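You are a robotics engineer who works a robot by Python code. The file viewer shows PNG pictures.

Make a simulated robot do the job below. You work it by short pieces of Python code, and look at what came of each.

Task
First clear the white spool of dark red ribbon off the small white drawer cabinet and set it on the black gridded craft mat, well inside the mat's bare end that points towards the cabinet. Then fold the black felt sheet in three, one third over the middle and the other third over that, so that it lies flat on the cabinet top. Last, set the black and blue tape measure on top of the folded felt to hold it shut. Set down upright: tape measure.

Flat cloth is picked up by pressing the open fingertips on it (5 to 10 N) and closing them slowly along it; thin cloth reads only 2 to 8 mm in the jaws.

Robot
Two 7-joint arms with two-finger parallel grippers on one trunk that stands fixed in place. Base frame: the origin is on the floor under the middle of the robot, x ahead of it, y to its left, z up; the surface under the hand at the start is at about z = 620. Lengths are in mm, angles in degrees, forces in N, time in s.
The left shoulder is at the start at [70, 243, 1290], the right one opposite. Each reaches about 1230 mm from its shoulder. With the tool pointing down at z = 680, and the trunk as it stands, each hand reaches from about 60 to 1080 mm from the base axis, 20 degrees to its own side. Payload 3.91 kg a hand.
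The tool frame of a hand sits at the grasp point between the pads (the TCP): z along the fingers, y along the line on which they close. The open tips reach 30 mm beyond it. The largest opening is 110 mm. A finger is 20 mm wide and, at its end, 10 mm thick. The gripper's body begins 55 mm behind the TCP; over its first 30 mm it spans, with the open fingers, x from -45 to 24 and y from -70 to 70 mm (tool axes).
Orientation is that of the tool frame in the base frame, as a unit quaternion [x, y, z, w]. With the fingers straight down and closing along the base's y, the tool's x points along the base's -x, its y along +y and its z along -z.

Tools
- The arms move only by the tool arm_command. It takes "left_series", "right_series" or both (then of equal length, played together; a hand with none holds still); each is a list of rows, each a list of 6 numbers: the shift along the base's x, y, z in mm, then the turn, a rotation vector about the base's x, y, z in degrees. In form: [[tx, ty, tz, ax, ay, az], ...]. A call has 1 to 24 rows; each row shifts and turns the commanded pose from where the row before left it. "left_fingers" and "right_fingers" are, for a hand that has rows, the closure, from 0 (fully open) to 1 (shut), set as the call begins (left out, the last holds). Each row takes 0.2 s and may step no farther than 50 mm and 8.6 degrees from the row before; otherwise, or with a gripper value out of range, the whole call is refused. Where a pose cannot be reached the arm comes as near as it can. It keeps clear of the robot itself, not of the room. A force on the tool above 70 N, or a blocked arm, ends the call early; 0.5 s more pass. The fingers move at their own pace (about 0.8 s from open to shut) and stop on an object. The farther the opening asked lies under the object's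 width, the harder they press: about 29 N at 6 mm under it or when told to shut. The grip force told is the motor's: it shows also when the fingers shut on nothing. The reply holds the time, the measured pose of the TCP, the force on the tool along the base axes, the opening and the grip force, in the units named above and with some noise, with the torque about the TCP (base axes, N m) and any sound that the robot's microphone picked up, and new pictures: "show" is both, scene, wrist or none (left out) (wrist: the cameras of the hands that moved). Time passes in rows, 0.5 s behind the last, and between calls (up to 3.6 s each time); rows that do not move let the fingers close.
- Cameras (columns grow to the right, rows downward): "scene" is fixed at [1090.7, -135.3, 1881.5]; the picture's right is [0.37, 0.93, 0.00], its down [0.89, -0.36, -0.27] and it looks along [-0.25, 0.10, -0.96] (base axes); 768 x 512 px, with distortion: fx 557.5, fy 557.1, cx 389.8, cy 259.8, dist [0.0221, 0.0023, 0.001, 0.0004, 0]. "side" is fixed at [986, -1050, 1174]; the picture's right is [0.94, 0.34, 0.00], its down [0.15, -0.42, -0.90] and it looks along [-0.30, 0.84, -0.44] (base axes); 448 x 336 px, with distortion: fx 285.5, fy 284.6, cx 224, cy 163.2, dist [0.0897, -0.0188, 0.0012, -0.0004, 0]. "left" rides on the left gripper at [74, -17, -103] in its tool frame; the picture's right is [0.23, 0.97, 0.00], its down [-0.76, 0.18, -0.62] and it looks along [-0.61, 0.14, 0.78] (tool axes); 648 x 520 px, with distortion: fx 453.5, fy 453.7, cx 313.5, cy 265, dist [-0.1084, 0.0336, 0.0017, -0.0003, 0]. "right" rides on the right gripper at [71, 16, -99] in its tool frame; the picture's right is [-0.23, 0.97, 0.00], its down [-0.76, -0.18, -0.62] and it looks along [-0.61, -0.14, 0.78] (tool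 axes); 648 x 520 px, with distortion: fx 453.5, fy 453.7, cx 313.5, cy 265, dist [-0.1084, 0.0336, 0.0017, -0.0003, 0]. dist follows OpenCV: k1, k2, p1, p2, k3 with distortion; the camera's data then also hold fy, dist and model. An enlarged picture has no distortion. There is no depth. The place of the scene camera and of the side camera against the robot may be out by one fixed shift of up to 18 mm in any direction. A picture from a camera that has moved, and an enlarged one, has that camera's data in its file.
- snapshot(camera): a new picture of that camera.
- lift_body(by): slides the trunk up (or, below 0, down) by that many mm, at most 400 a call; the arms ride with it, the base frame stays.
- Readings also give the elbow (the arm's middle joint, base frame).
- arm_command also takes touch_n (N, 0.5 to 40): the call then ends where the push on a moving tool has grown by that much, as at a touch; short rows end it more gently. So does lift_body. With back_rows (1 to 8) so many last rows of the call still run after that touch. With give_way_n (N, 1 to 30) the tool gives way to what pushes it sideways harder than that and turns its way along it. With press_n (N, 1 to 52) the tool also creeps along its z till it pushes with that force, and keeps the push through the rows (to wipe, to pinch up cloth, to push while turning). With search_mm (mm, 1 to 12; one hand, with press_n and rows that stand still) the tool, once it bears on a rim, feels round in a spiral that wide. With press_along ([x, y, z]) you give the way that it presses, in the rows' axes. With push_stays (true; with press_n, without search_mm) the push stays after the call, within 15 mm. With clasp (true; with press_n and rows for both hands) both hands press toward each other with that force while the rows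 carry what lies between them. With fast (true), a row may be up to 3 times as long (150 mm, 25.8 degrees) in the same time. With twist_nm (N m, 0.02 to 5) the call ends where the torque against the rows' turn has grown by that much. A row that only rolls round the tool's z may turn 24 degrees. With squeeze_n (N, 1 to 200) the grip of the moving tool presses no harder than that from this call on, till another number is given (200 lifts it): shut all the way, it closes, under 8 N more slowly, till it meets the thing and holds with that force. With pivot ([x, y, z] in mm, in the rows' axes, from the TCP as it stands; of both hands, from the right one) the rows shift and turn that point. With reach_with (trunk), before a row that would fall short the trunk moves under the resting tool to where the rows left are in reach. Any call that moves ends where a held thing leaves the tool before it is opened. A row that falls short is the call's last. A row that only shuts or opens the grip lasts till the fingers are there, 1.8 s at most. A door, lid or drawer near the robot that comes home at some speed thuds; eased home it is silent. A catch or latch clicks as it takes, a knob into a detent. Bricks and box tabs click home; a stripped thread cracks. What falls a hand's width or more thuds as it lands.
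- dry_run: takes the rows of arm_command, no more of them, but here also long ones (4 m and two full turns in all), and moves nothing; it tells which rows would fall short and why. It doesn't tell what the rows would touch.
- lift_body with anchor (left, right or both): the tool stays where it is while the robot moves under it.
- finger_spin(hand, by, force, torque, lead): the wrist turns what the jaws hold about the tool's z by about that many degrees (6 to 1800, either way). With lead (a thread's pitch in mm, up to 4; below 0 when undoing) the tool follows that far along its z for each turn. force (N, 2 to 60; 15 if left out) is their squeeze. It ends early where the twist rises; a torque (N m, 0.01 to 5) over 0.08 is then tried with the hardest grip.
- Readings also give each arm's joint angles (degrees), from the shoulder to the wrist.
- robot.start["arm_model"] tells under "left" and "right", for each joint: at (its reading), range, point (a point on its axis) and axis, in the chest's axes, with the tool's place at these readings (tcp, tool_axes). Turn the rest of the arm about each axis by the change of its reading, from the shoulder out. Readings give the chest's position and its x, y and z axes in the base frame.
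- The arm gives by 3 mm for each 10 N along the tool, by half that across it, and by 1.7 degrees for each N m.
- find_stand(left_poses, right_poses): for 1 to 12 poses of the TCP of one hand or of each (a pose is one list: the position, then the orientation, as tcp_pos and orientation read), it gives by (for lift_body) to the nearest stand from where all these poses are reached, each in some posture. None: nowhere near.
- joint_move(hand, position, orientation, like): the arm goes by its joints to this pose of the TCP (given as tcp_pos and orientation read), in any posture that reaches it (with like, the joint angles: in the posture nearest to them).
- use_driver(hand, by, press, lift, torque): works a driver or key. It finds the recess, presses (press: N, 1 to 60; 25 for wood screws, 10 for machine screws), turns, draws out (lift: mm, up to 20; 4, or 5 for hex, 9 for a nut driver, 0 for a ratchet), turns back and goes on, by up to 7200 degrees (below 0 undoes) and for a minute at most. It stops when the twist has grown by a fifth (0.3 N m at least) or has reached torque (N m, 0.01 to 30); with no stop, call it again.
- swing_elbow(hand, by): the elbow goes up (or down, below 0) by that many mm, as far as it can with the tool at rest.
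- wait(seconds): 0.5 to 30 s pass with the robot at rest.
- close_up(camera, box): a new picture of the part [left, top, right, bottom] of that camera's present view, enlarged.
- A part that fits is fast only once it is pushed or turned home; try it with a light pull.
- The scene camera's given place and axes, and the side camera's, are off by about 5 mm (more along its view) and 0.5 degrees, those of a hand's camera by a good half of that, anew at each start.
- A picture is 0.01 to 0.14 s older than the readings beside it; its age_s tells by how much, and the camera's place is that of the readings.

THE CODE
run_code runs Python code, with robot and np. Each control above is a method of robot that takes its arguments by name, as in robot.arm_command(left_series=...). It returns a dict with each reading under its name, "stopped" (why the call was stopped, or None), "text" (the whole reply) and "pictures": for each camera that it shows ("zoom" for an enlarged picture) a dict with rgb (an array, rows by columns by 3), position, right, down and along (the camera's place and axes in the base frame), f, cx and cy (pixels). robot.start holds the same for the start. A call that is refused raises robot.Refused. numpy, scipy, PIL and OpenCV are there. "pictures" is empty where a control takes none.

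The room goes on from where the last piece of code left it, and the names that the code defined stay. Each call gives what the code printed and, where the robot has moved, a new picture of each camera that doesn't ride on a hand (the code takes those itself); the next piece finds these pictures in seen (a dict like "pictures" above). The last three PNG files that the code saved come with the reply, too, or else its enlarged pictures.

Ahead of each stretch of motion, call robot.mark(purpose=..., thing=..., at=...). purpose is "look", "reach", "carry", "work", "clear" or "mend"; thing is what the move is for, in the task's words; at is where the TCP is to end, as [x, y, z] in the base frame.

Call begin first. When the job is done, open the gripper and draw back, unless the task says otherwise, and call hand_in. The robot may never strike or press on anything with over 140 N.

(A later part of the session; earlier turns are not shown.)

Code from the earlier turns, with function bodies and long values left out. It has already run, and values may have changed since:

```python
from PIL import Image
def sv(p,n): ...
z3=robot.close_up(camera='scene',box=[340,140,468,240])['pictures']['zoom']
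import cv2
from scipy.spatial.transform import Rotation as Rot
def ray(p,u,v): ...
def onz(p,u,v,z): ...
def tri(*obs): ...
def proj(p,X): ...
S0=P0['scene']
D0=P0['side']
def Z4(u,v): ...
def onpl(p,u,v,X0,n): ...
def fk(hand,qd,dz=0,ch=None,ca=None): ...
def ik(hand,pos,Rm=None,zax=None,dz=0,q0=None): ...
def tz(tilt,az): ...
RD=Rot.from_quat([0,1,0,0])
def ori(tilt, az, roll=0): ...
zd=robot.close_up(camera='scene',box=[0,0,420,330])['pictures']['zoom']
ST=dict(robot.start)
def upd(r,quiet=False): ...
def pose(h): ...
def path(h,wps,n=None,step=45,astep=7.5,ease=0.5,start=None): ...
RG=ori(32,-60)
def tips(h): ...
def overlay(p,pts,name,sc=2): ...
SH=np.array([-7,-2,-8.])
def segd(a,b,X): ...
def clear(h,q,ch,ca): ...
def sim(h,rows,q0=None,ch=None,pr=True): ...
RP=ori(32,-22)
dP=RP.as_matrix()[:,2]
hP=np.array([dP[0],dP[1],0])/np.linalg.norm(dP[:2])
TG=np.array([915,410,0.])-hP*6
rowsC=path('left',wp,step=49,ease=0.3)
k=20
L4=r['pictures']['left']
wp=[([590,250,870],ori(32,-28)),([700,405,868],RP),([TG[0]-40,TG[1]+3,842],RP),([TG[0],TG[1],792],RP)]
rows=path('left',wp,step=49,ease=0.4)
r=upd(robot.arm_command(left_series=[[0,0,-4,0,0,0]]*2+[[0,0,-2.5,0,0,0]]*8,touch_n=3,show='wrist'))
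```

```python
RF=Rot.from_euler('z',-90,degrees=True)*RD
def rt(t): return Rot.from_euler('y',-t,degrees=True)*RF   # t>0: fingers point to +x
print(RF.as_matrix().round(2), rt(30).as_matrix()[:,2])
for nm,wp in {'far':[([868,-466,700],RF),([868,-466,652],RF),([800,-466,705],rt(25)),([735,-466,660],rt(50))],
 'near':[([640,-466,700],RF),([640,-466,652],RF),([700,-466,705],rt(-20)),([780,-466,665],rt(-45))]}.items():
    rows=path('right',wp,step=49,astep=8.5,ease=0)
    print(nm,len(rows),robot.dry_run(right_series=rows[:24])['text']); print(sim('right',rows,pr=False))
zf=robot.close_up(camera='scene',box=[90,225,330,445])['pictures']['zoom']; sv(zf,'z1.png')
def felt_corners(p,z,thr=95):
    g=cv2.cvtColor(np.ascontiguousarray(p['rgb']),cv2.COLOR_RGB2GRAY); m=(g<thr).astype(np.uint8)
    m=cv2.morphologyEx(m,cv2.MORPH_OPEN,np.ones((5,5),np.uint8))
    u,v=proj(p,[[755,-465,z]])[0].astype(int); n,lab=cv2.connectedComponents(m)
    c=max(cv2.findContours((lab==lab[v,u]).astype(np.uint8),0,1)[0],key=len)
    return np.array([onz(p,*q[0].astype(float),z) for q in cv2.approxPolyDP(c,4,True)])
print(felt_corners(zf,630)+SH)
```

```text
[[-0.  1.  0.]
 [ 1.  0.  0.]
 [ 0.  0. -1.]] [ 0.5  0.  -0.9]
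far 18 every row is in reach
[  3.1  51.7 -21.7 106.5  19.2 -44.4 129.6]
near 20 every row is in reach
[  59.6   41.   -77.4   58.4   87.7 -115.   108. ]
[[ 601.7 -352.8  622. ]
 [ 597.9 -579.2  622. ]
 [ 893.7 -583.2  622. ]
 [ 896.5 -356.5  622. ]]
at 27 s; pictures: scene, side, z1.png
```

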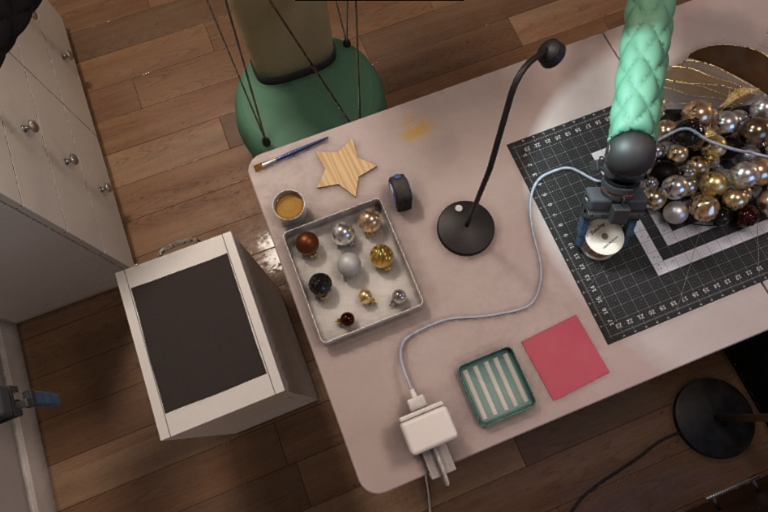

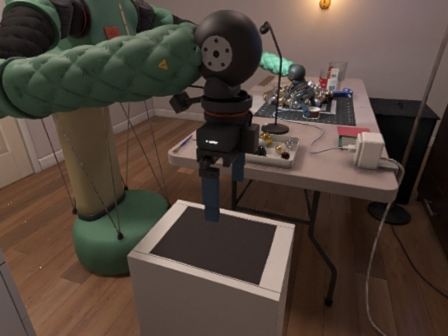

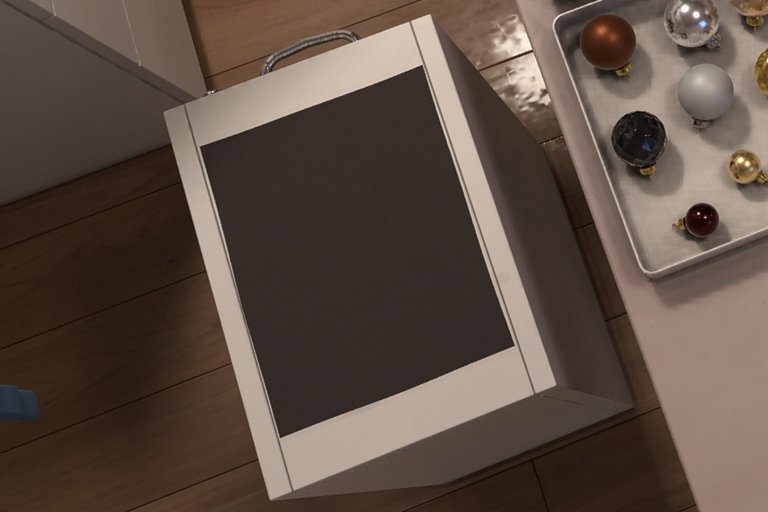

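```python
RF=Rot.from_euler('z',-90.8,degrees=True)*RD
A1=np.array([867,-470,690.])
rowsR=path('right',[([862,-520,790],Rot.from_euler('z',-70,degrees=True)*RD),(A1,RF)],step=45,astep=8.4,ease=0.4)
pl,_=pose('left')
rl=path('left',[(pl-dP*60,RP),(pl-dP*90+[-10,35,45],RP)],n=len(rowsR)-4)
rowsL=[[0]*6]*4+rl
print(len(rowsR),robot.dry_run(left_series=rowsL,right_series=rowsR)['text'])
sim('left',rl[-0:],pr=False); 
q=sim('left',rl,pr=False);print(clear('left',q,np.array(ST['chest position']),np.array(ST['chest axes']).T))
q=sim('right',rowsR,pr=False);print(q,clear('right',q,np.array(ST['chest position']),np.array(ST['chest axes']).T))
robot.mark(purpose='reach',thing='black felt sheet',at=[867,-470,652])
r=upd(robot.arm_command(left_series=rowsL,right_series=rowsR,left_fingers=0,right_fingers=0.6,show='wrist'))
R2=r['pictures']['right'];sv(r['pictures']['left'],'l.png')
overlay(R2,tips('right')+[[893.7+2.8*t,-583.2+226.7*t,622] for t in np.linspace(0,1,9)],'r.png',1.5)
```

```text
16 every row is in reach
([436, 354, 152, 132, 195], array([ 305.8,  725.3, 1104.7]))
[ 41.7  41.3 -39.6  74.6  53.3 -92.8 107.3] ([724, 697, 568, 548, 515], array([ 371.4, -580.2,  891.4]))
clock: 31.4
left_tcp_pos: [856.8, 462.0, 901.2]
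left_orientation: [0.186, 0.943, -0.054, 0.269]
left_force: [1.5, -0.3, 0.1]
left_ft_torque: [-0.01, 0.0, -0.01]
left_finger_gap: 109.7
left_grasp_force: 0.1
left_joint angles: [68.1, 66.2, -74.4, 97.8, 75.3, -54.6, 10.1]
left_elbow: [306.0, 720.3, 1109.3]
right_tcp_pos: [870.3, -467.8, 689.4]
right_orientation: [0.712, 0.703, -0.001, 0.001]
right_force: [0.2, 0.6, -0.5]
right_ft_torque: [-0.03, -0.02, 0.01]
right_finger_gap: 43.6
right_grasp_force: 0.0
right_joint angles: [41.4, 40.8, -39.1, 73.8, 52.8, -91.8, 106.8]
right_elbow: [372.7, -576.3, 890.1]
left joints allow a turn about the tool's z of: [180.0, -160.0]
right joints allow a turn about the tool's z of: [130.0, -280.0]
trunk travel left (down, up): [-632.0, 308.0]
chest position: [11.6, 0.2, 1190.0]
chest axes: [[1.0, 0.0001, -0.0092], [-0.0001, 1.0, -0.0008], [0.0092, 0.0008, 1.0]]
at 31 s; pictures: scene, side, l.png, r.png
```

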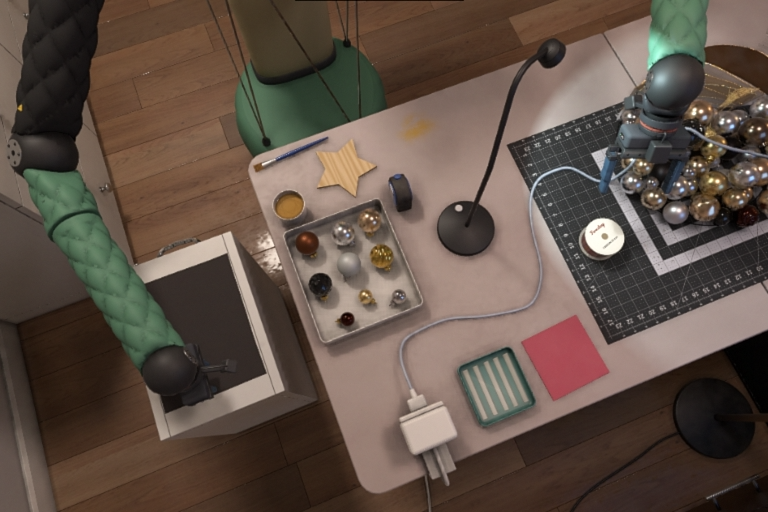

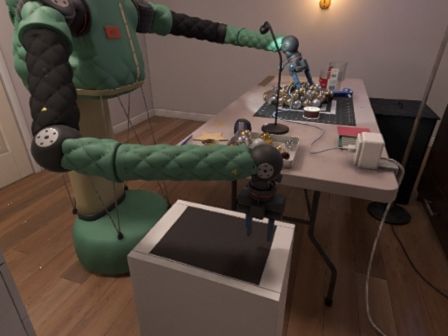

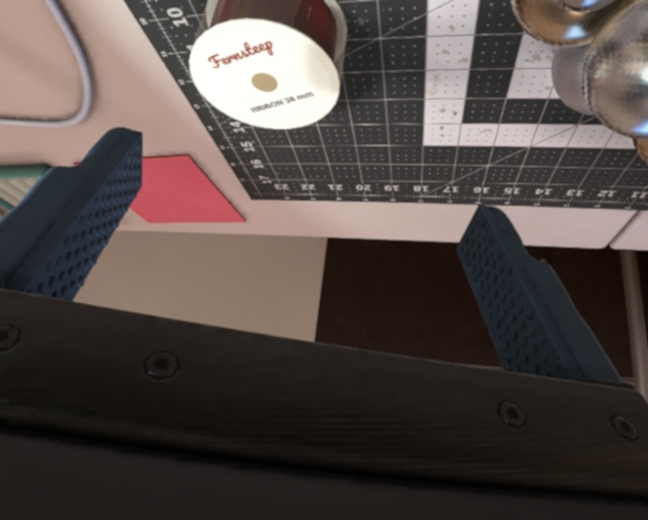

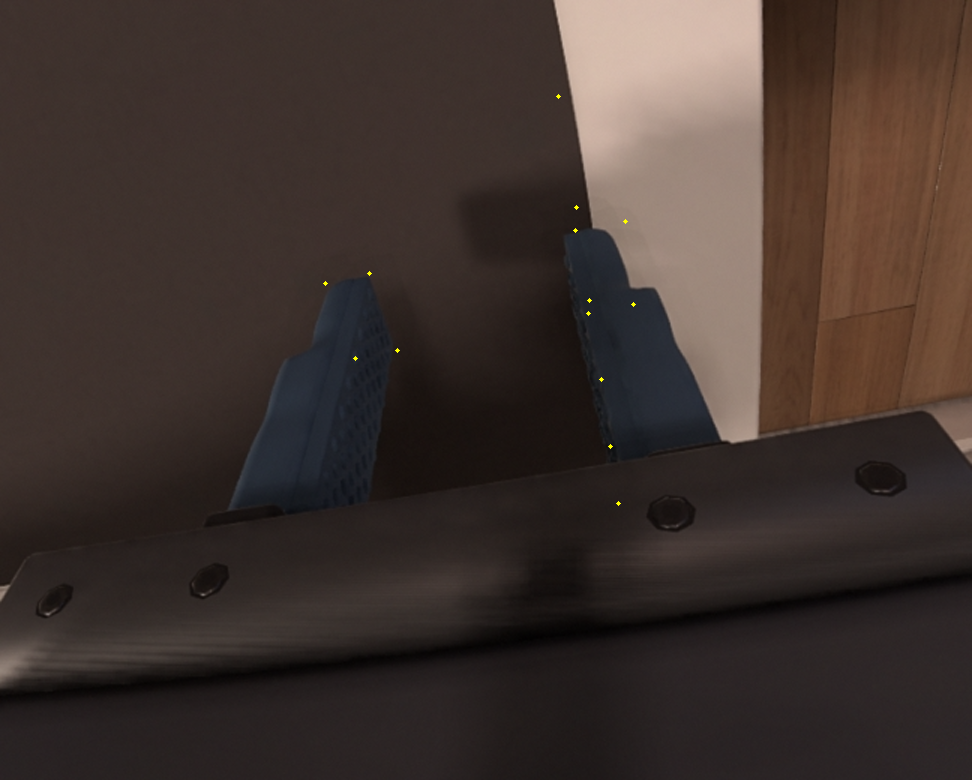

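```python
r=upd(robot.arm_command(right_series=[[-0.5,-0.3,-10,0,0,0]]*2+[[0,0,-6,0,0,0]]+[[0,0,-2.5,0,0,0]]*8,touch_n=4,show='wrist'))
def look(box=[150,190,300,302]):
    zs=robot.close_up(camera='side',box=box)['pictures']['zoom'];Image.fromarray(zs['rgb']).resize((896,666),Image.LANCZOS).save('za.png')
    w=robot.snapshot(camera='right')['pictures']['right']; Image.fromarray((255*(w['rgb']/255.)**0.65).astype(np.uint8)).resize((972,780),Image.LANCZOS).save('r.png')
    zf=robot.close_up(camera='scene',box=[70,235,340,435])['pictures']['zoom']; Image.fromarray((255*(zf['rgb']/255.)**0.7).astype(np.uint8)).save('z1.png')
    return zs,w,zf
zs,w,zf=look()
```

```text
clock: 34.3
left_tcp_pos: [856.1, 461.7, 900.4]
left_orientation: [0.186, 0.943, -0.054, 0.269]
left_force: [0.8, 0.5, -0.1]
left_ft_torque: [0.03, -0.02, 0.0]
left_finger_gap: 109.7
left_grasp_force: 0.1
left_joint angles: [68.1, 66.1, -74.4, 97.7, 75.2, -54.6, 10.2]
left_elbow: [306.4, 721.6, 1103.5]
right_tcp_pos: [866.7, -470.5, 650.7]
right_orientation: [0.712, 0.703, -0.001, 0.001]
right_force: [-0.9, 0.1, 1.1]
right_ft_torque: [0.0, -0.05, -0.01]
right_finger_gap: 43.6
right_grasp_force: 0.1
right_joint angles: [40.0, 39.7, -39.3, 71.2, 51.6, -88.9, 105.4]
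right_elbow: [368.0, -571.6, 876.5]
right joints allow a turn about the tool's z of: [120.0, -280.0]
trunk travel left (down, up): [-635.0, 305.0]
chest position: [11.6, 0.3, 1189.9]
chest axes: [[1.0, 0.0, -0.0091], [0.0, 1.0, -0.0009], [0.0091, 0.0009, 1.0]]
stopped in row 10 (right hand): the force on the tool changed by as much as was asked; the commanded pose now lies on the row's line, as far along as the tool got
at 34 s; pictures: scene, side, za.png, r.png, z1.png
```

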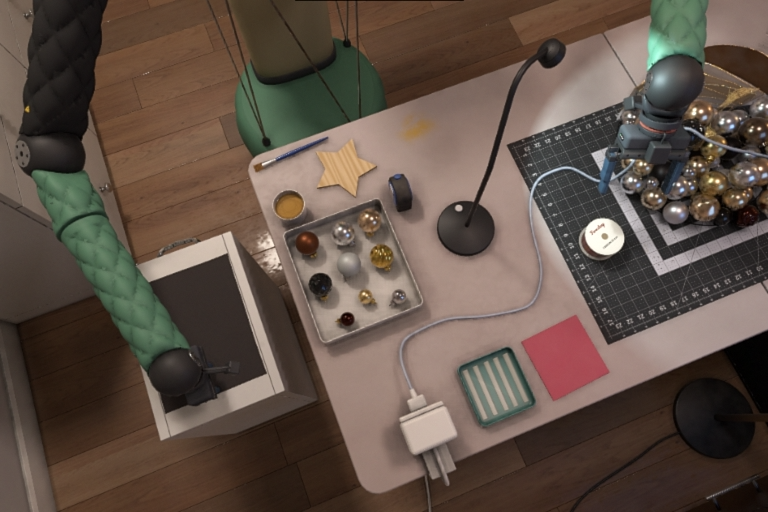

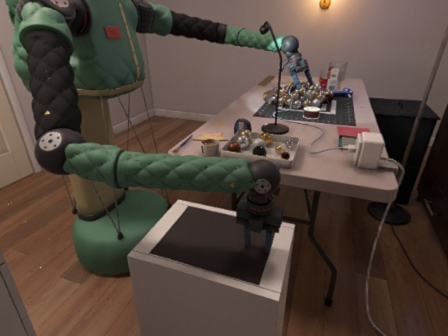

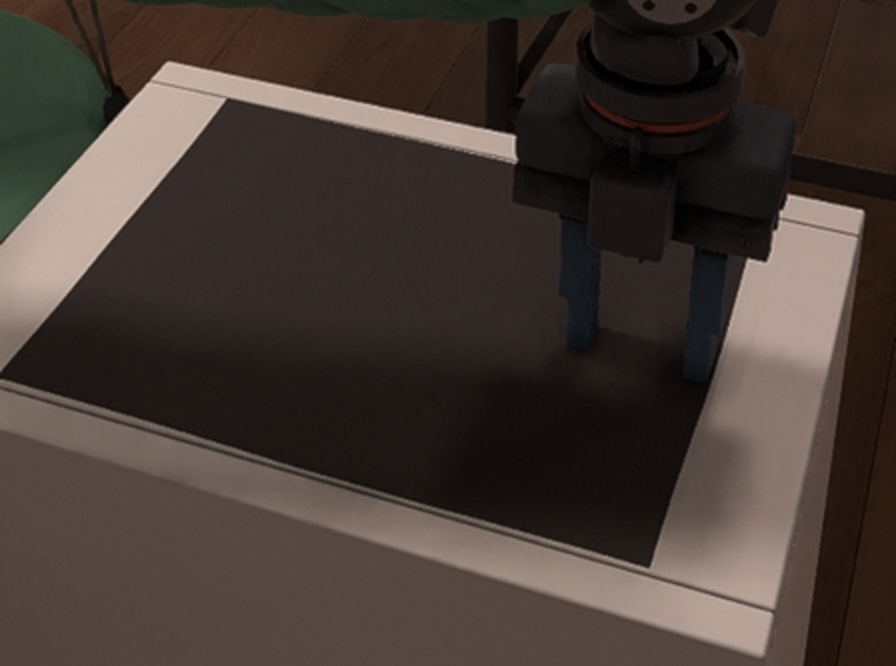

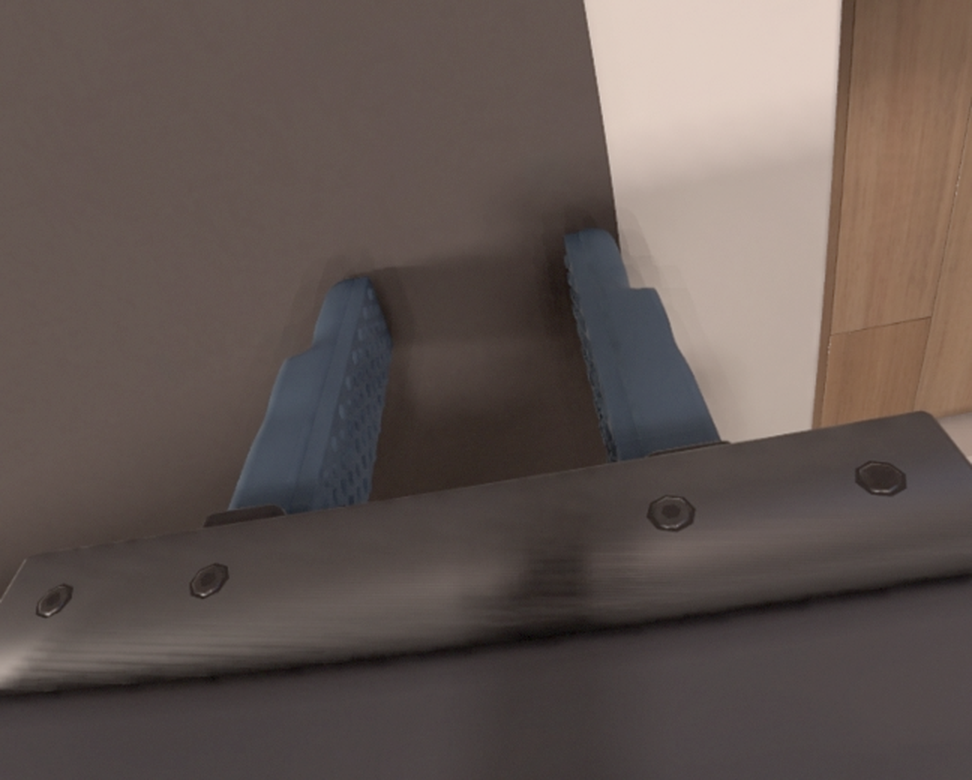

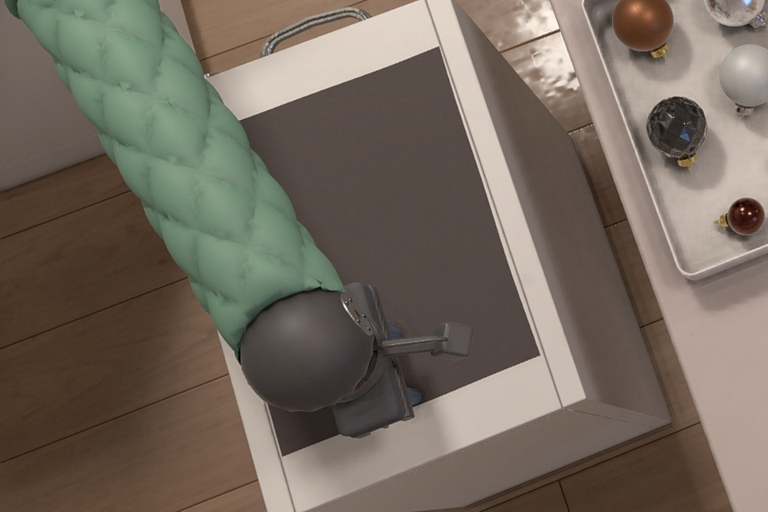

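```python
robot.mark(purpose='work',thing='black felt sheet',at=[867,-470,650])
def brief(r,h='right'):
    upd(r,True);print({k:r[k] for k in r if k.startswith(h+'_') and ('joint' not in k)},r['stopped'],[l for l in r['text'].split('\n') if not l.startswith(('left_','right_','chest','trunk'))]);return r
r=brief(robot.arm_command(right_series=[[0]*6]*4,press_n=7,push_stays=True))
r=brief(robot.arm_command(right_series=[[0]*6]*10,press_n=7,right_fingers=1,squeeze_n=7.5))
zs,w,zf=look()
```

```text
{'right_tcp_pos': [868.1, -470.2, 651.4], 'right_orientation': [0.712, 0.703, -0.001, 0.001], 'right_force': [-2.0, 1.2, 7.0], 'right_mean force': [-0.08, 0.04, 4.94], 'right_still pressing with': 7, 'right_ft_torque': [-0.01, 0.01, 0.04], 'right_finger_gap': 43.6, 'right_grasp_force': 0.0, 'right_elbow': [370.6, -567.0, 880.7]} None ['clock: 35.3', "right joints allow a turn about the tool's z of: [120.0, -280.0]"]
{'right_tcp_pos': [868.4, -470.3, 651.6], 'right_orientation': [0.712, 0.702, -0.002, 0.0], 'right_force': [-0.1, 0.2, 3.9], 'right_mean force': [-0.13, 0.73, 7.1], 'right_ft_torque': [-0.04, -0.02, 0.02], 'right_finger_gap': 6.6, 'right_grasp_force': 5.7, 'right_elbow': [373.7, -568.5, 877.4]} None ['clock: 40.6', "right joints allow a turn about the tool's z of: [120.0, -280.0]"]
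at 41 s; pictures: scene, side, za.png, r.png, z1.png
```

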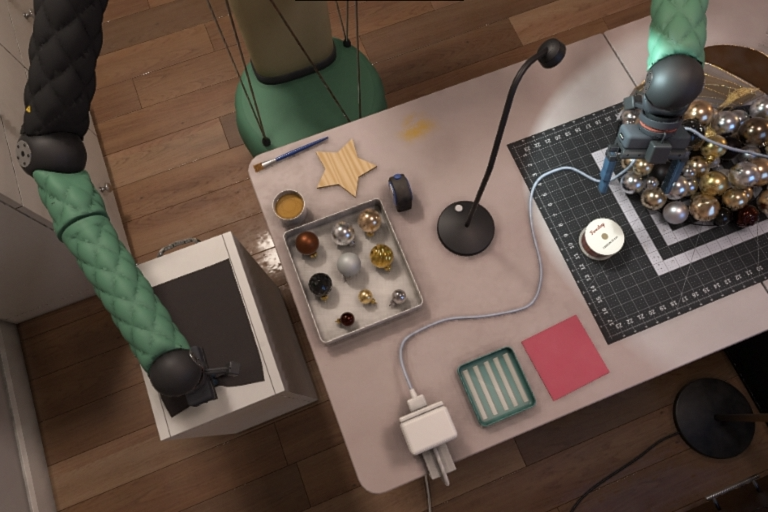

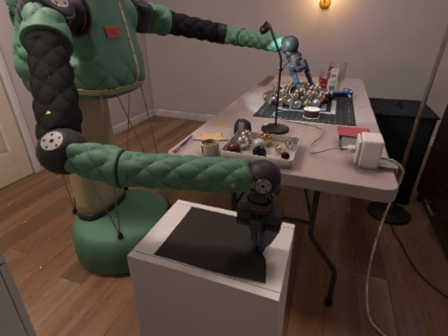

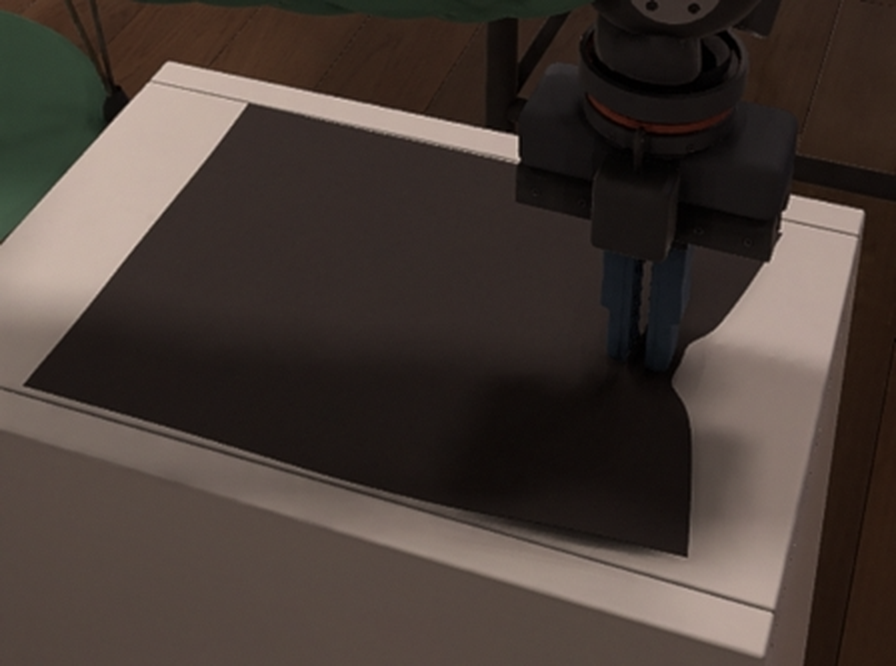

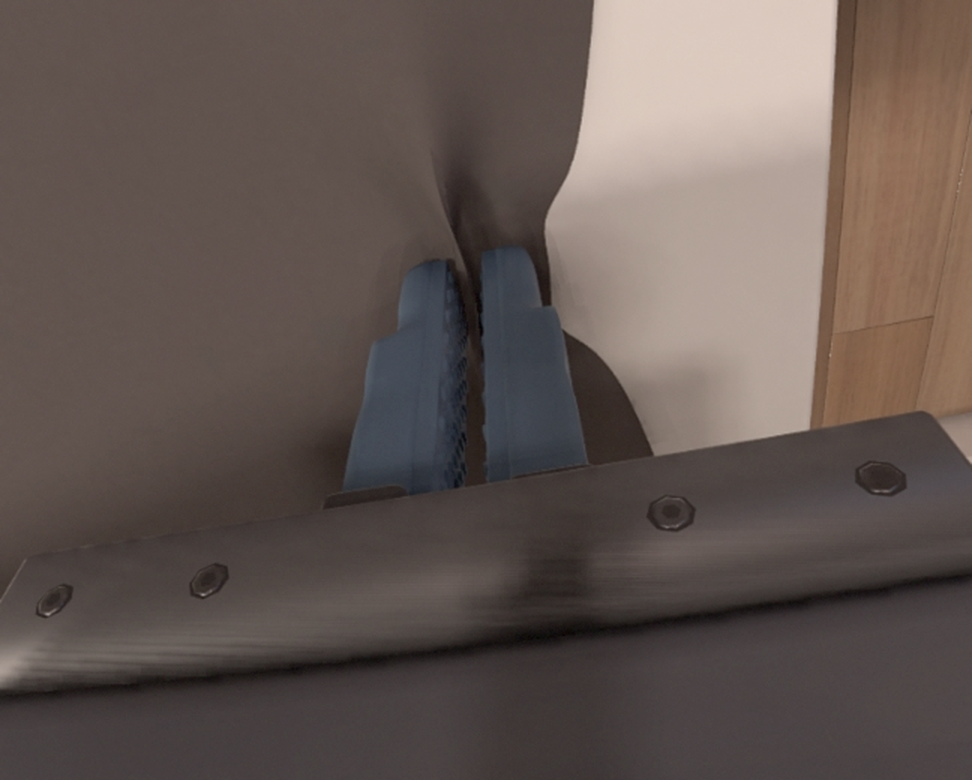

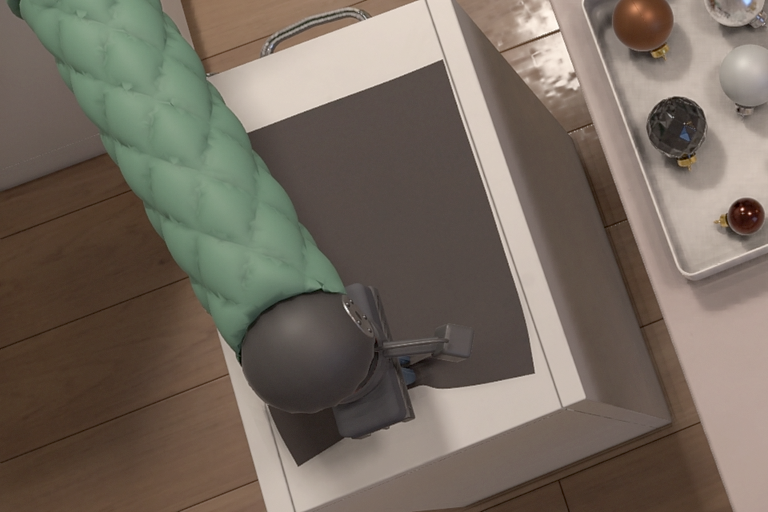

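```python
Z0=621.
def tp(x,h,t,y=-470): 
    R=rt(t); return (np.array([x,y,Z0+h])-30*R.as_matrix()[:,2],R)
wp=[tp(862,25,8),tp(845,52,25),tp(815,66,45)]
rows=[[0]*6]*2+path('right',wp,step=20,astep=6,ease=0.3)
print(len(rows),robot.dry_run(right_series=rows)['text']); sim('right',rows)
robot.mark(purpose='work',thing='black felt sheet',at=tp(770,25,60)[0].tolist())
r=brief(robot.arm_command(right_series=rows,right_fingers=1,squeeze_n=20))
zs,w,zf=look()
```

```text
12 every row is in reach
0 [ 861. -471.  663.] elbow [ 370. -566.  882.] [721, 690, 572, 552, 519] [ 40.  40. -39.  71.  52. -89. 105.] 0
1 [ 861. -471.  663.] elbow [ 370. -566.  882.] [721, 690, 572, 552, 519] [ 40.  40. -39.  71.  52. -89. 105.] 0
2 [ 857. -470.  673.] elbow [ 356. -577.  881.] [726, 701, 570, 550, 517] [ 39.  41. -38.  74.  51. -87. 107.] 0
3 [ 852. -470.  684.] elbow [ 342. -589.  881.] [731, 713, 569, 549, 516] [ 37.  42. -37.  78.  50. -85. 108.] 0
4 [ 845. -470.  693.] elbow [ 324. -601.  880.] [738, 728, 568, 548, 514] [ 35.  44. -36.  82.  49. -81. 110.] 0
5 [ 838. -470.  702.] elbow [ 303. -614.  879.] [745, 744, 567, 547, 513] [ 32.  46. -34.  86.  48. -77. 112.] 0
6 [ 829. -470.  709.] elbow [ 280. -626.  877.] [752, 761, 568, 548, 513] [ 29.  48. -33.  90.  45. -72. 114.] 0
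7 [ 819. -470.  713.] elbow [ 256. -637.  875.] [759, 778, 570, 548, 513] [ 26.  49. -31.  94.  42. -67. 116.] 0
8 [ 809. -470.  716.] elbow [ 234. -645.  873.] [766, 792, 572, 548, 514] [ 22.  50. -30.  97.  39. -62. 118.] 0
9 [ 801. -470.  718.] elbow [ 215. -650.  871.] [771, 804, 575, 548, 515] [ 19.  51. -28.  99.  36. -58. 120.] 0
10 [ 793. -470.  719.] elbow [ 200. -653.  868.] [775, 814, 578, 548, 516] [ 16.  51. -27. 101.  33. -54. 122.] 0
11 [ 786. -470.  719.] elbow [ 186. -654.  864.] [778, 822, 581, 549, 518] [ 14.  52. -25. 102.  30. -51. 124.] 0
{'right_tcp_pos': [791.5, -469.9, 706.6], 'right_orientation': [0.657, 0.65, 0.273, 0.267], 'right_force': [-0.6, -1.1, 0.1], 'right_ft_torque': [-0.04, 0.01, 0.01], 'right_finger_gap': 2.2, 'right_grasp_force': 17.8, 'right_elbow': [185.0, -659.7, 861.3]} None ['clock: 43.5', "right joints allow a turn about the tool's z of: [120.0, -360.0]"]
at 43 s; pictures: scene, side, za.png, r.png, z1.png
```

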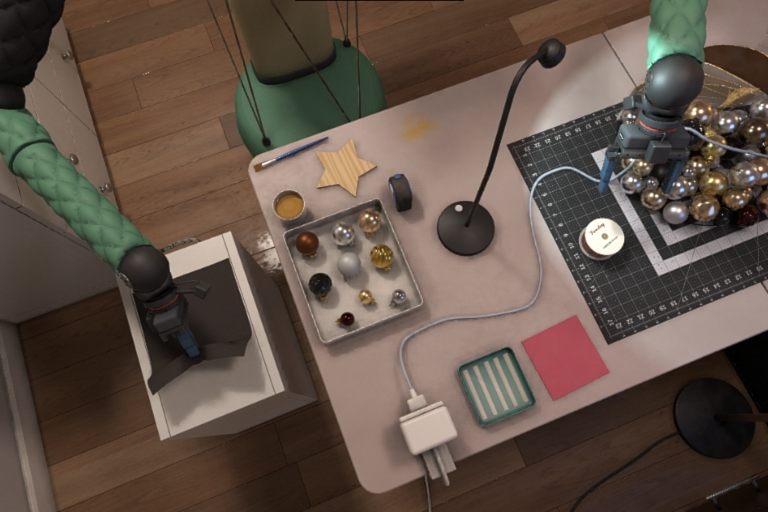

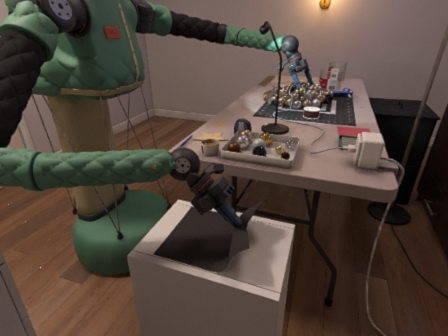

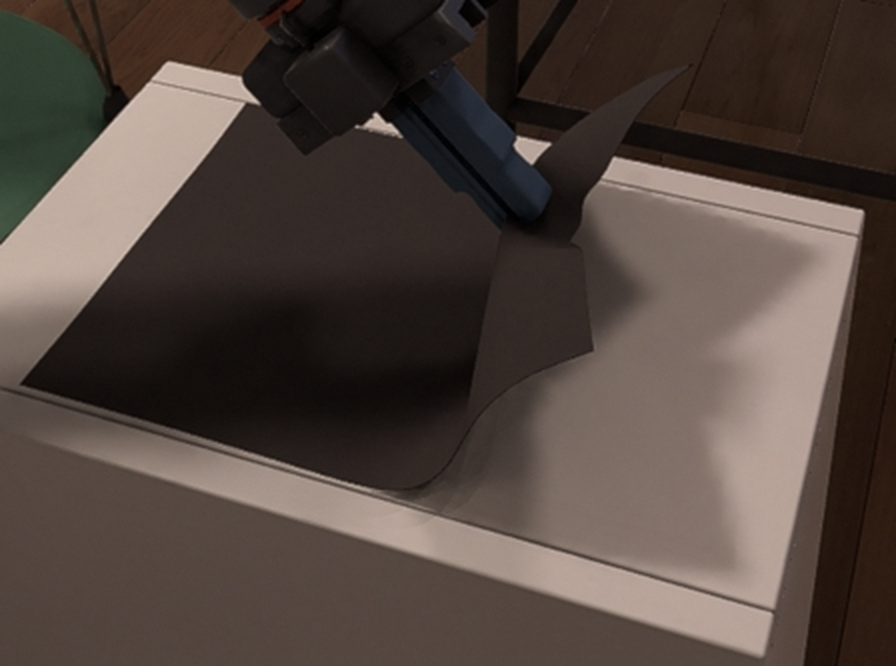

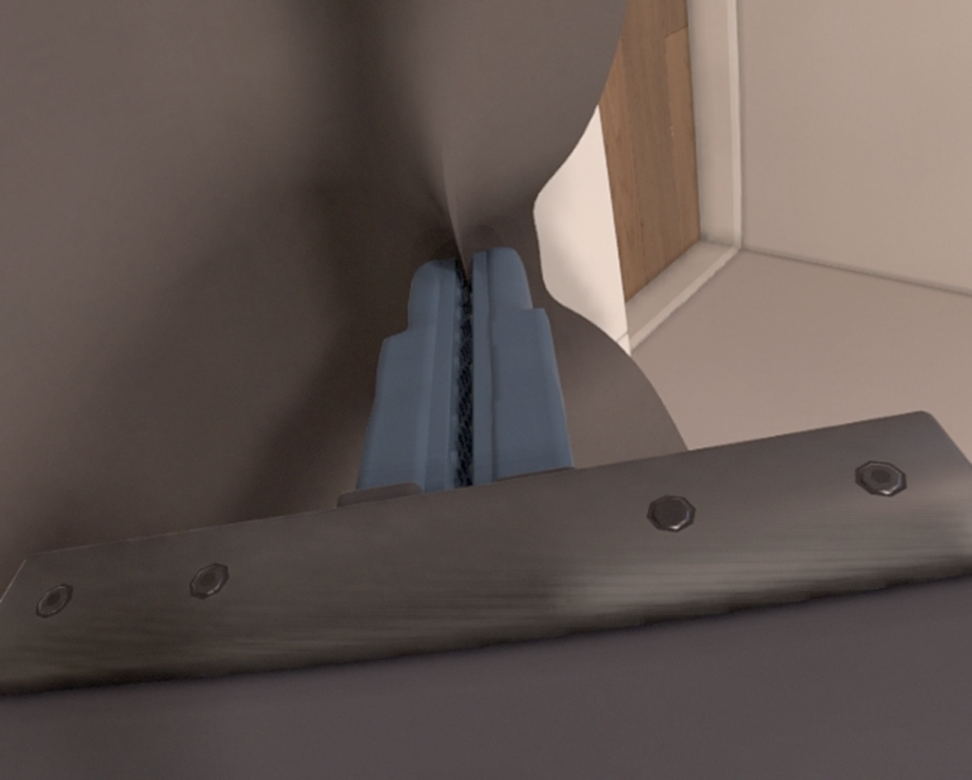

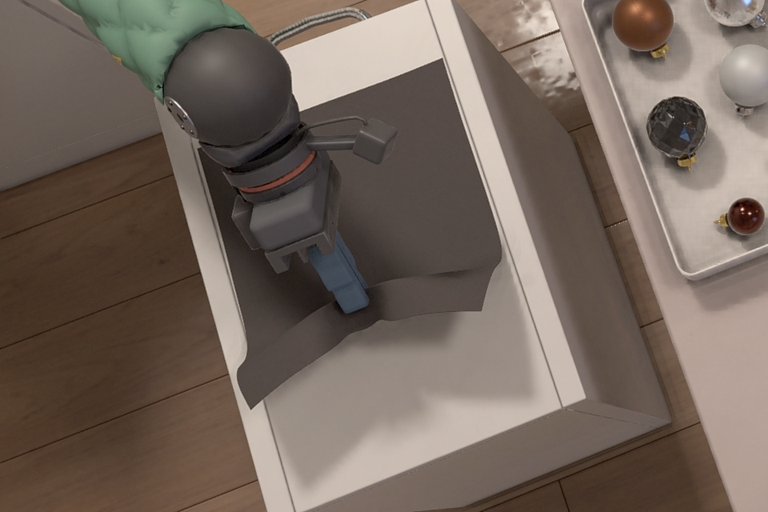

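```python
wp=[tp(785,60,60),tp(762,40,70)]
rows=path('right',wp,step=15,astep=5,ease=0.3)
print(len(rows),robot.dry_run(right_series=rows)['text']); sim('right',rows)
r=brief(robot.arm_command(right_series=rows))
zs,w,zf=look()
```

```text
7 every row is in reach
0 [ 779. -471.  716.] elbow [ 173. -657.  860.] [783, 830, 585, 550, 520] [ 12.  52. -24. 103.  27. -48. 125.] 0
1 [ 771. -471.  714.] elbow [ 157. -655.  852.] [786, 837, 589, 550, 522] [  9.  51. -22. 104.  23. -45. 127.] 0
2 [ 761. -471.  710.] elbow [ 135. -647.  839.] [789, 843, 593, 551, 525] [  5.  50. -20. 105.  17. -41. 129.] 0
3 [ 751. -471.  705.] elbow [ 112. -634.  820.] [792, 848, 599, 552, 528] [  1.  48. -16. 106.  12. -36. 131.] 0
4 [ 741. -471.  697.] elbow [  91. -618.  802.] [794, 850, 604, 553, 531] [ -2.  45. -13. 106.   7. -32. 131.] 0
5 [ 733. -471.  688.] elbow [  75. -602.  786.] [794, 850, 607, 555, 535] [ -4.  43. -11. 105.   3. -28. 132.] 0
6 [ 727. -471.  681.] elbow [  62. -587.  773.] [795, 849, 611, 556, 537] [ -6.  40.  -9. 105.   0. -25. 132.] 0
{'right_tcp_pos': [785.1, -469.9, 705.0], 'right_orientation': [0.65, 0.644, 0.288, 0.283], 'right_force': [0.4, 0.0, 0.0], 'right_ft_torque': [0.02, 0.02, 0.02], 'right_finger_gap': 2.2, 'right_grasp_force': 17.4, 'right_elbow': [171.7, -659.5, 859.0]} stopped in row 3 (right hand): the arm was blocked; the commanded pose is now the measured one ['clock: 44.4', "right joints allow a turn about the tool's z of: [120.0, -360.0]", 'the right forearm leant on something, up to 18 N', 'stops so far: 1', 'stopped in row 3 (right hand): the arm was blocked; the commanded pose is now the measured one']
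at 44 s; pictures: scene, side, za.png, r.png, z1.png
```

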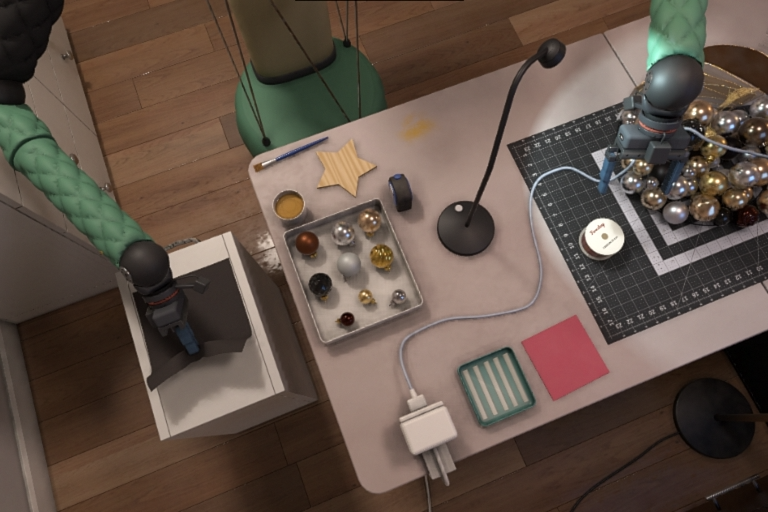

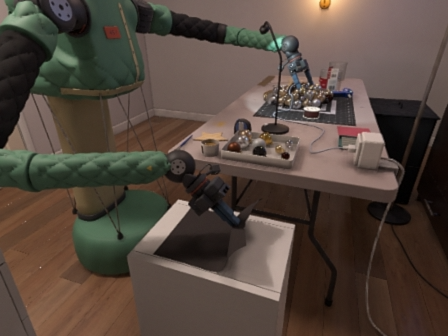

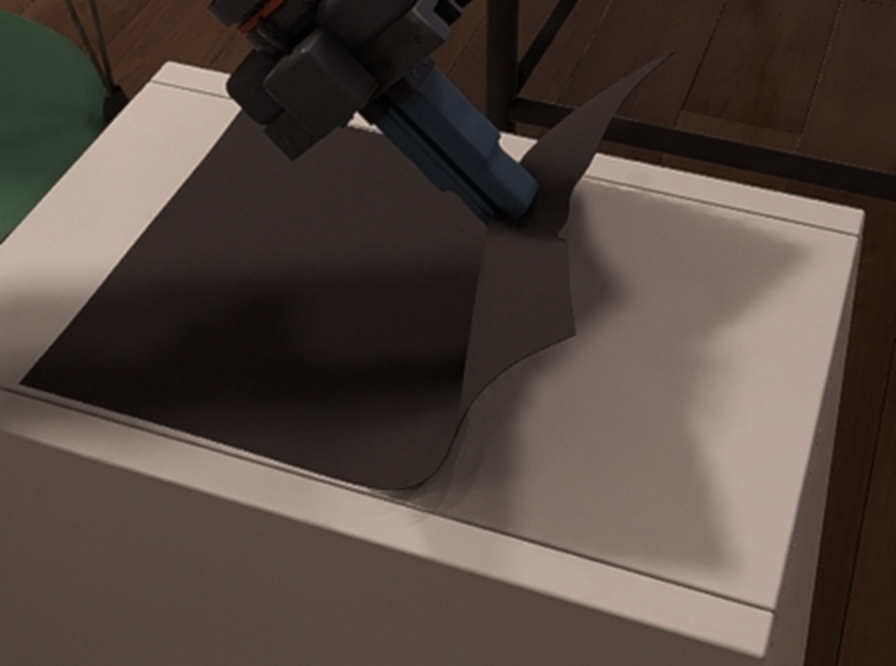

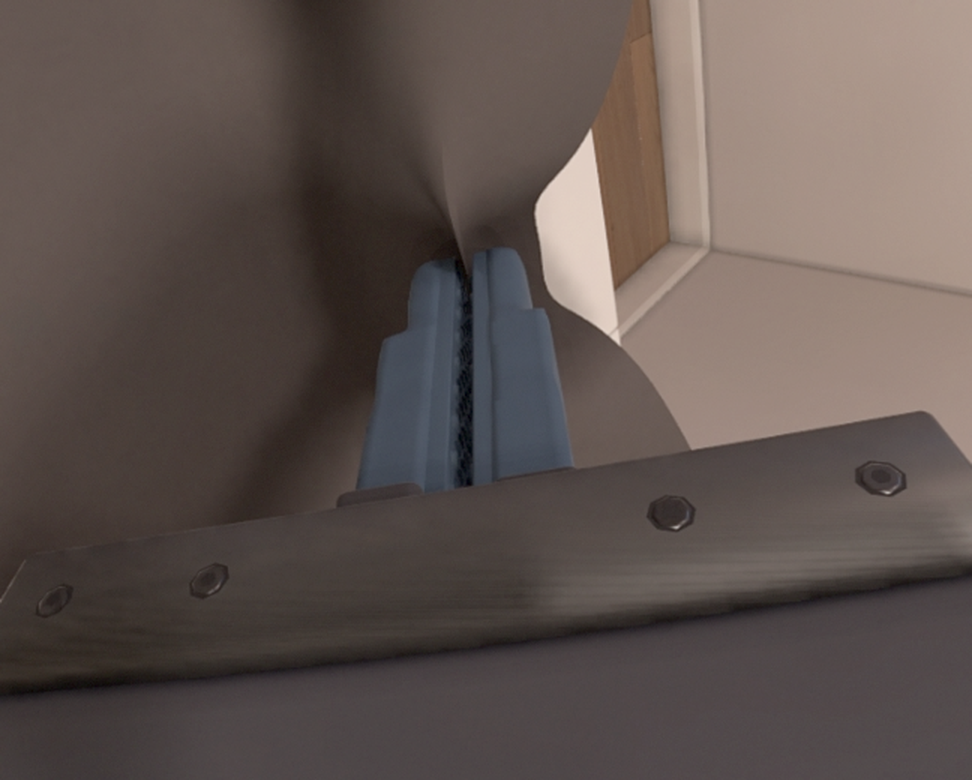

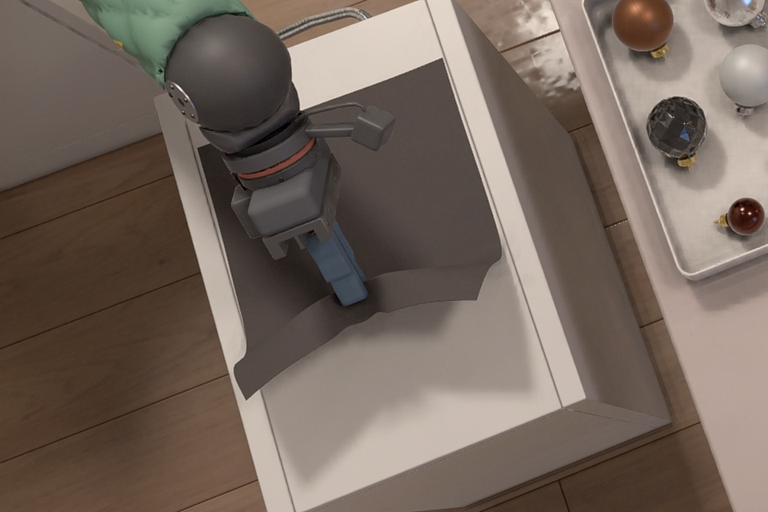

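```python
print(r['text'])
a=robot.close_up(camera='scene',box=[0,0,240,300])['pictures']['zoom']; sv(a,'z1.png')
b=robot.close_up(camera='side',box=[0,120,160,336])['pictures']['zoom']; Image.fromarray(b['rgb']).resize((896,666),Image.LANCZOS).save('za.png')
c=robot.close_up(camera='scene',box=[0,40,120,170])['pictures']['zoom']; sv(c,'zb.png')
for uv in [(1,252),(33,335),(3,263)]:
    o,d=ray(D0,*uv); print(uv,[(o+d*(x-o[0])/d[0]).round(0) for x in (250,287,330)])
for uv in [(30,126),(70,160),(104,188),(30,15),(65,55),(0,200),(133,266)]:
    o,d=ray(S0,*uv); print(uv,[(o+d*(y-o[1])/d[1]).round(0) for y in (-710,-740,-775)])
```

```text
clock: 44.4
left_tcp_pos: [856.8, 460.1, 900.6]
left_orientation: [0.186, 0.943, -0.054, 0.269]
left_force: [0.1, -0.4, 0.7]
left_ft_torque: [0.04, 0.0, -0.01]
left_finger_gap: 109.7
left_grasp_force: 0.1
left_joint angles: [68.1, 65.9, -74.4, 97.5, 75.3, -54.7, 10.1]
left_elbow: [310.5, 721.8, 1101.6]
right_tcp_pos: [785.1, -469.9, 705.0]
right_orientation: [0.65, 0.644, 0.288, 0.283]
right_force: [0.4, 0.0, 0.0]
right_ft_torque: [0.02, 0.02, 0.02]
right_finger_gap: 2.2
right_grasp_force: 17.4
right_joint angles: [11.9, 52.0, -24.6, 103.1, 26.9, -48.0, 125.4]
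right_elbow: [171.7, -659.5, 859.0]
right joints allow a turn about the tool's z of: [120.0, -360.0]
the right forearm leant on something, up to 18 N
trunk travel left (down, up): [-634.0, 306.0]
chest position: [9.2, -0.1, 1188.8]
chest axes: [[1.0, -0.0002, -0.0076], [0.0002, 1.0, -0.0005], [0.0076, 0.0005, 1.0]]
stops so far: 1
stopped in row 3 (right hand): the arm was blocked; the commanded pose is now the measured one
(1, 252) [array([ 250., -691.,  631.]), array([ 287., -709.,  658.]), array([ 330., -730.,  690.])]
(33, 335) [array([ 250., -696.,  312.]), array([ 287., -714.,  356.]), array([ 330., -734.,  406.])]
(3, 263) [array([ 250., -696.,  599.]), array([ 287., -714.,  628.]), array([ 330., -734.,  661.])]
(30, 126) [array([  96., -710.,  610.]), array([  44., -740.,  544.]), array([ -17., -775.,  466.])]
(70, 160) [array([ 104., -710.,  434.]), array([  53., -740.,  358.]), array([  -7., -775.,  270.])]
(104, 188) [array([ 109., -710.,  243.]), array([  57., -740.,  158.]), array([  -3., -775.,   58.])]
(30, 15) [array([-420., -710.,  427.]), array([-499., -740.,  351.]), array([-591., -775.,  262.])]
(65, 55) [array([-412., -710.,  243.]), array([-490., -740.,  157.]), array([-582., -775.,   57.])]
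(0, 200) [array([ 399., -710.,  813.]), array([ 362., -740.,  757.]), array([ 320., -775.,  692.])]
(133, 266) [array([ 368., -710.,  190.]), array([ 330., -740.,  102.]), array([ 286., -775.,   -1.])]
at 44 s; pictures: z1.png, za.png, zb.png
```

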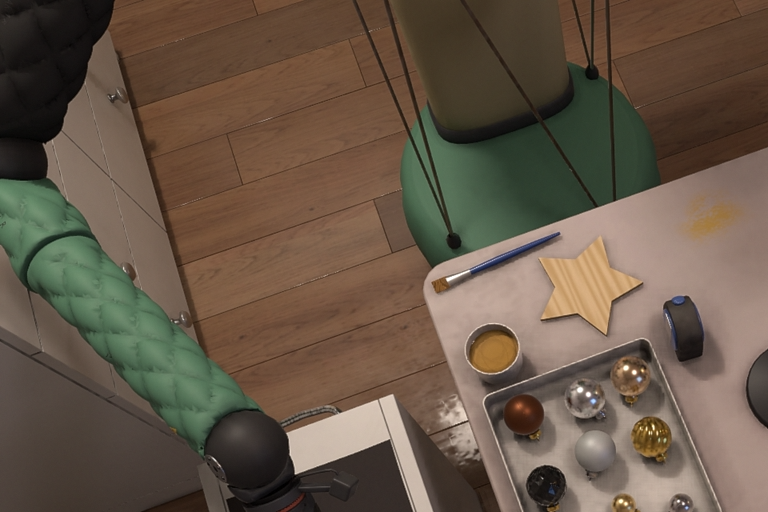

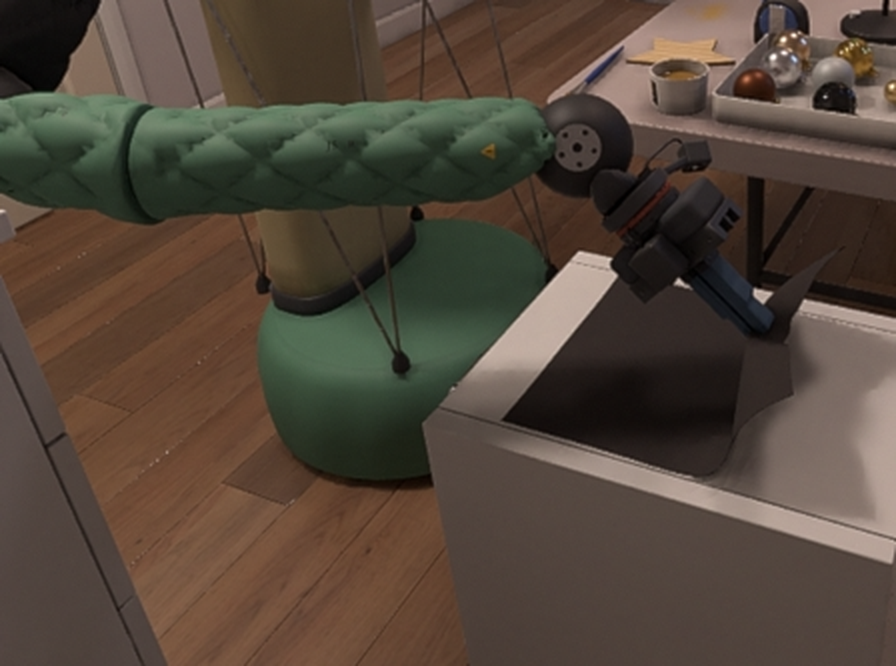

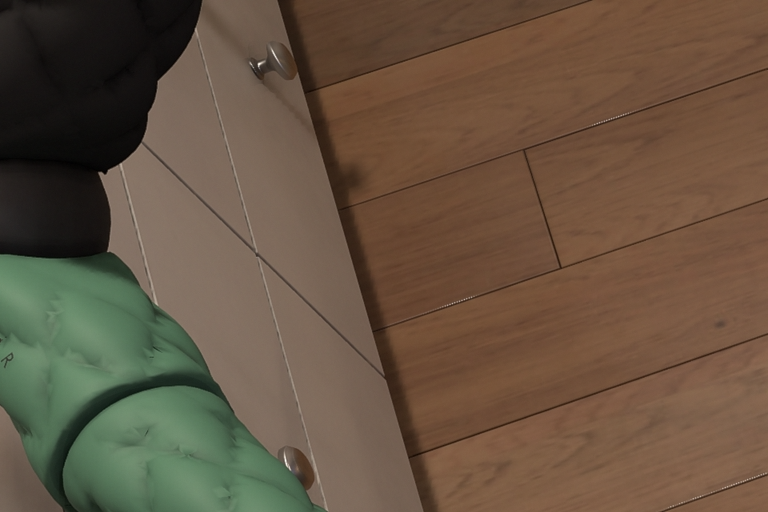

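```python
b2=robot.close_up(camera='side',box=[0,150,60,210])['pictures']['zoom']; Image.fromarray((255*(b2['rgb']/255.)**0.7).astype(np.uint8)).resize((896,666),Image.LANCZOS).save('za.png')
for uv in [(3,212),(13,238)]:
    o,d=ray(b,uv[0]/2,uv[1]/2); print(uv,[(o+d*(x-o[0])/d[0]).round(0) for x in (330,350,370)])
for uv in [(66,435),(135,598)]:
    o,d=ray(b,uv[0]/2,uv[1]/2); print(uv,[(o+d*(x-o[0])/d[0]).round(0) for x in (330,350,370)])
print(tri((b,66/2,435/2),(zd,37,318)),tri((b,66/2,435/2),(a,42,349)))
q=np.array(ST['right_joint angles']);ch=np.array(ST['chest position']);ca=np.array(ST['chest axes']).T
P,R=fk('right',q,ch=ch,ca=ca);print(P)
print(robot.arm_command.__doc__, robot.swing_elbow.__doc__)
```

```text
(3, 212) [array([ 330., -712.,  849.]), array([ 350., -722.,  859.]), array([ 370., -732.,  868.])]
(13, 238) [array([ 330., -712.,  827.]), array([ 350., -723.,  838.]), array([ 370., -733.,  849.])]
(66, 435) [array([ 330., -730.,  658.]), array([ 350., -740.,  674.]), array([ 370., -749.,  690.])]
(135, 598) [array([ 330., -731.,  471.]), array([ 350., -740.,  493.]), array([ 370., -750.,  514.])]
(array([ 342.9, -739.2,  673.1]), [4.1, 4.1]) (array([ 341.4, -738.3,  671.7]), [3.9, 3.9])
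[[  67.6 -153.4 1190. ]
 [  67.6 -240.  1190.3]
 [  88.3 -368.1 1092.9]
 [ 172.1 -657.5  860.7]
 [ 329.2 -615.5  839. ]
 [ 636.  -470.3  841.1]
 [ 676.9 -470.1  804.4]
 [ 777.3 -469.7  714.1]]
None None
at 44 s; pictures: za.png
```

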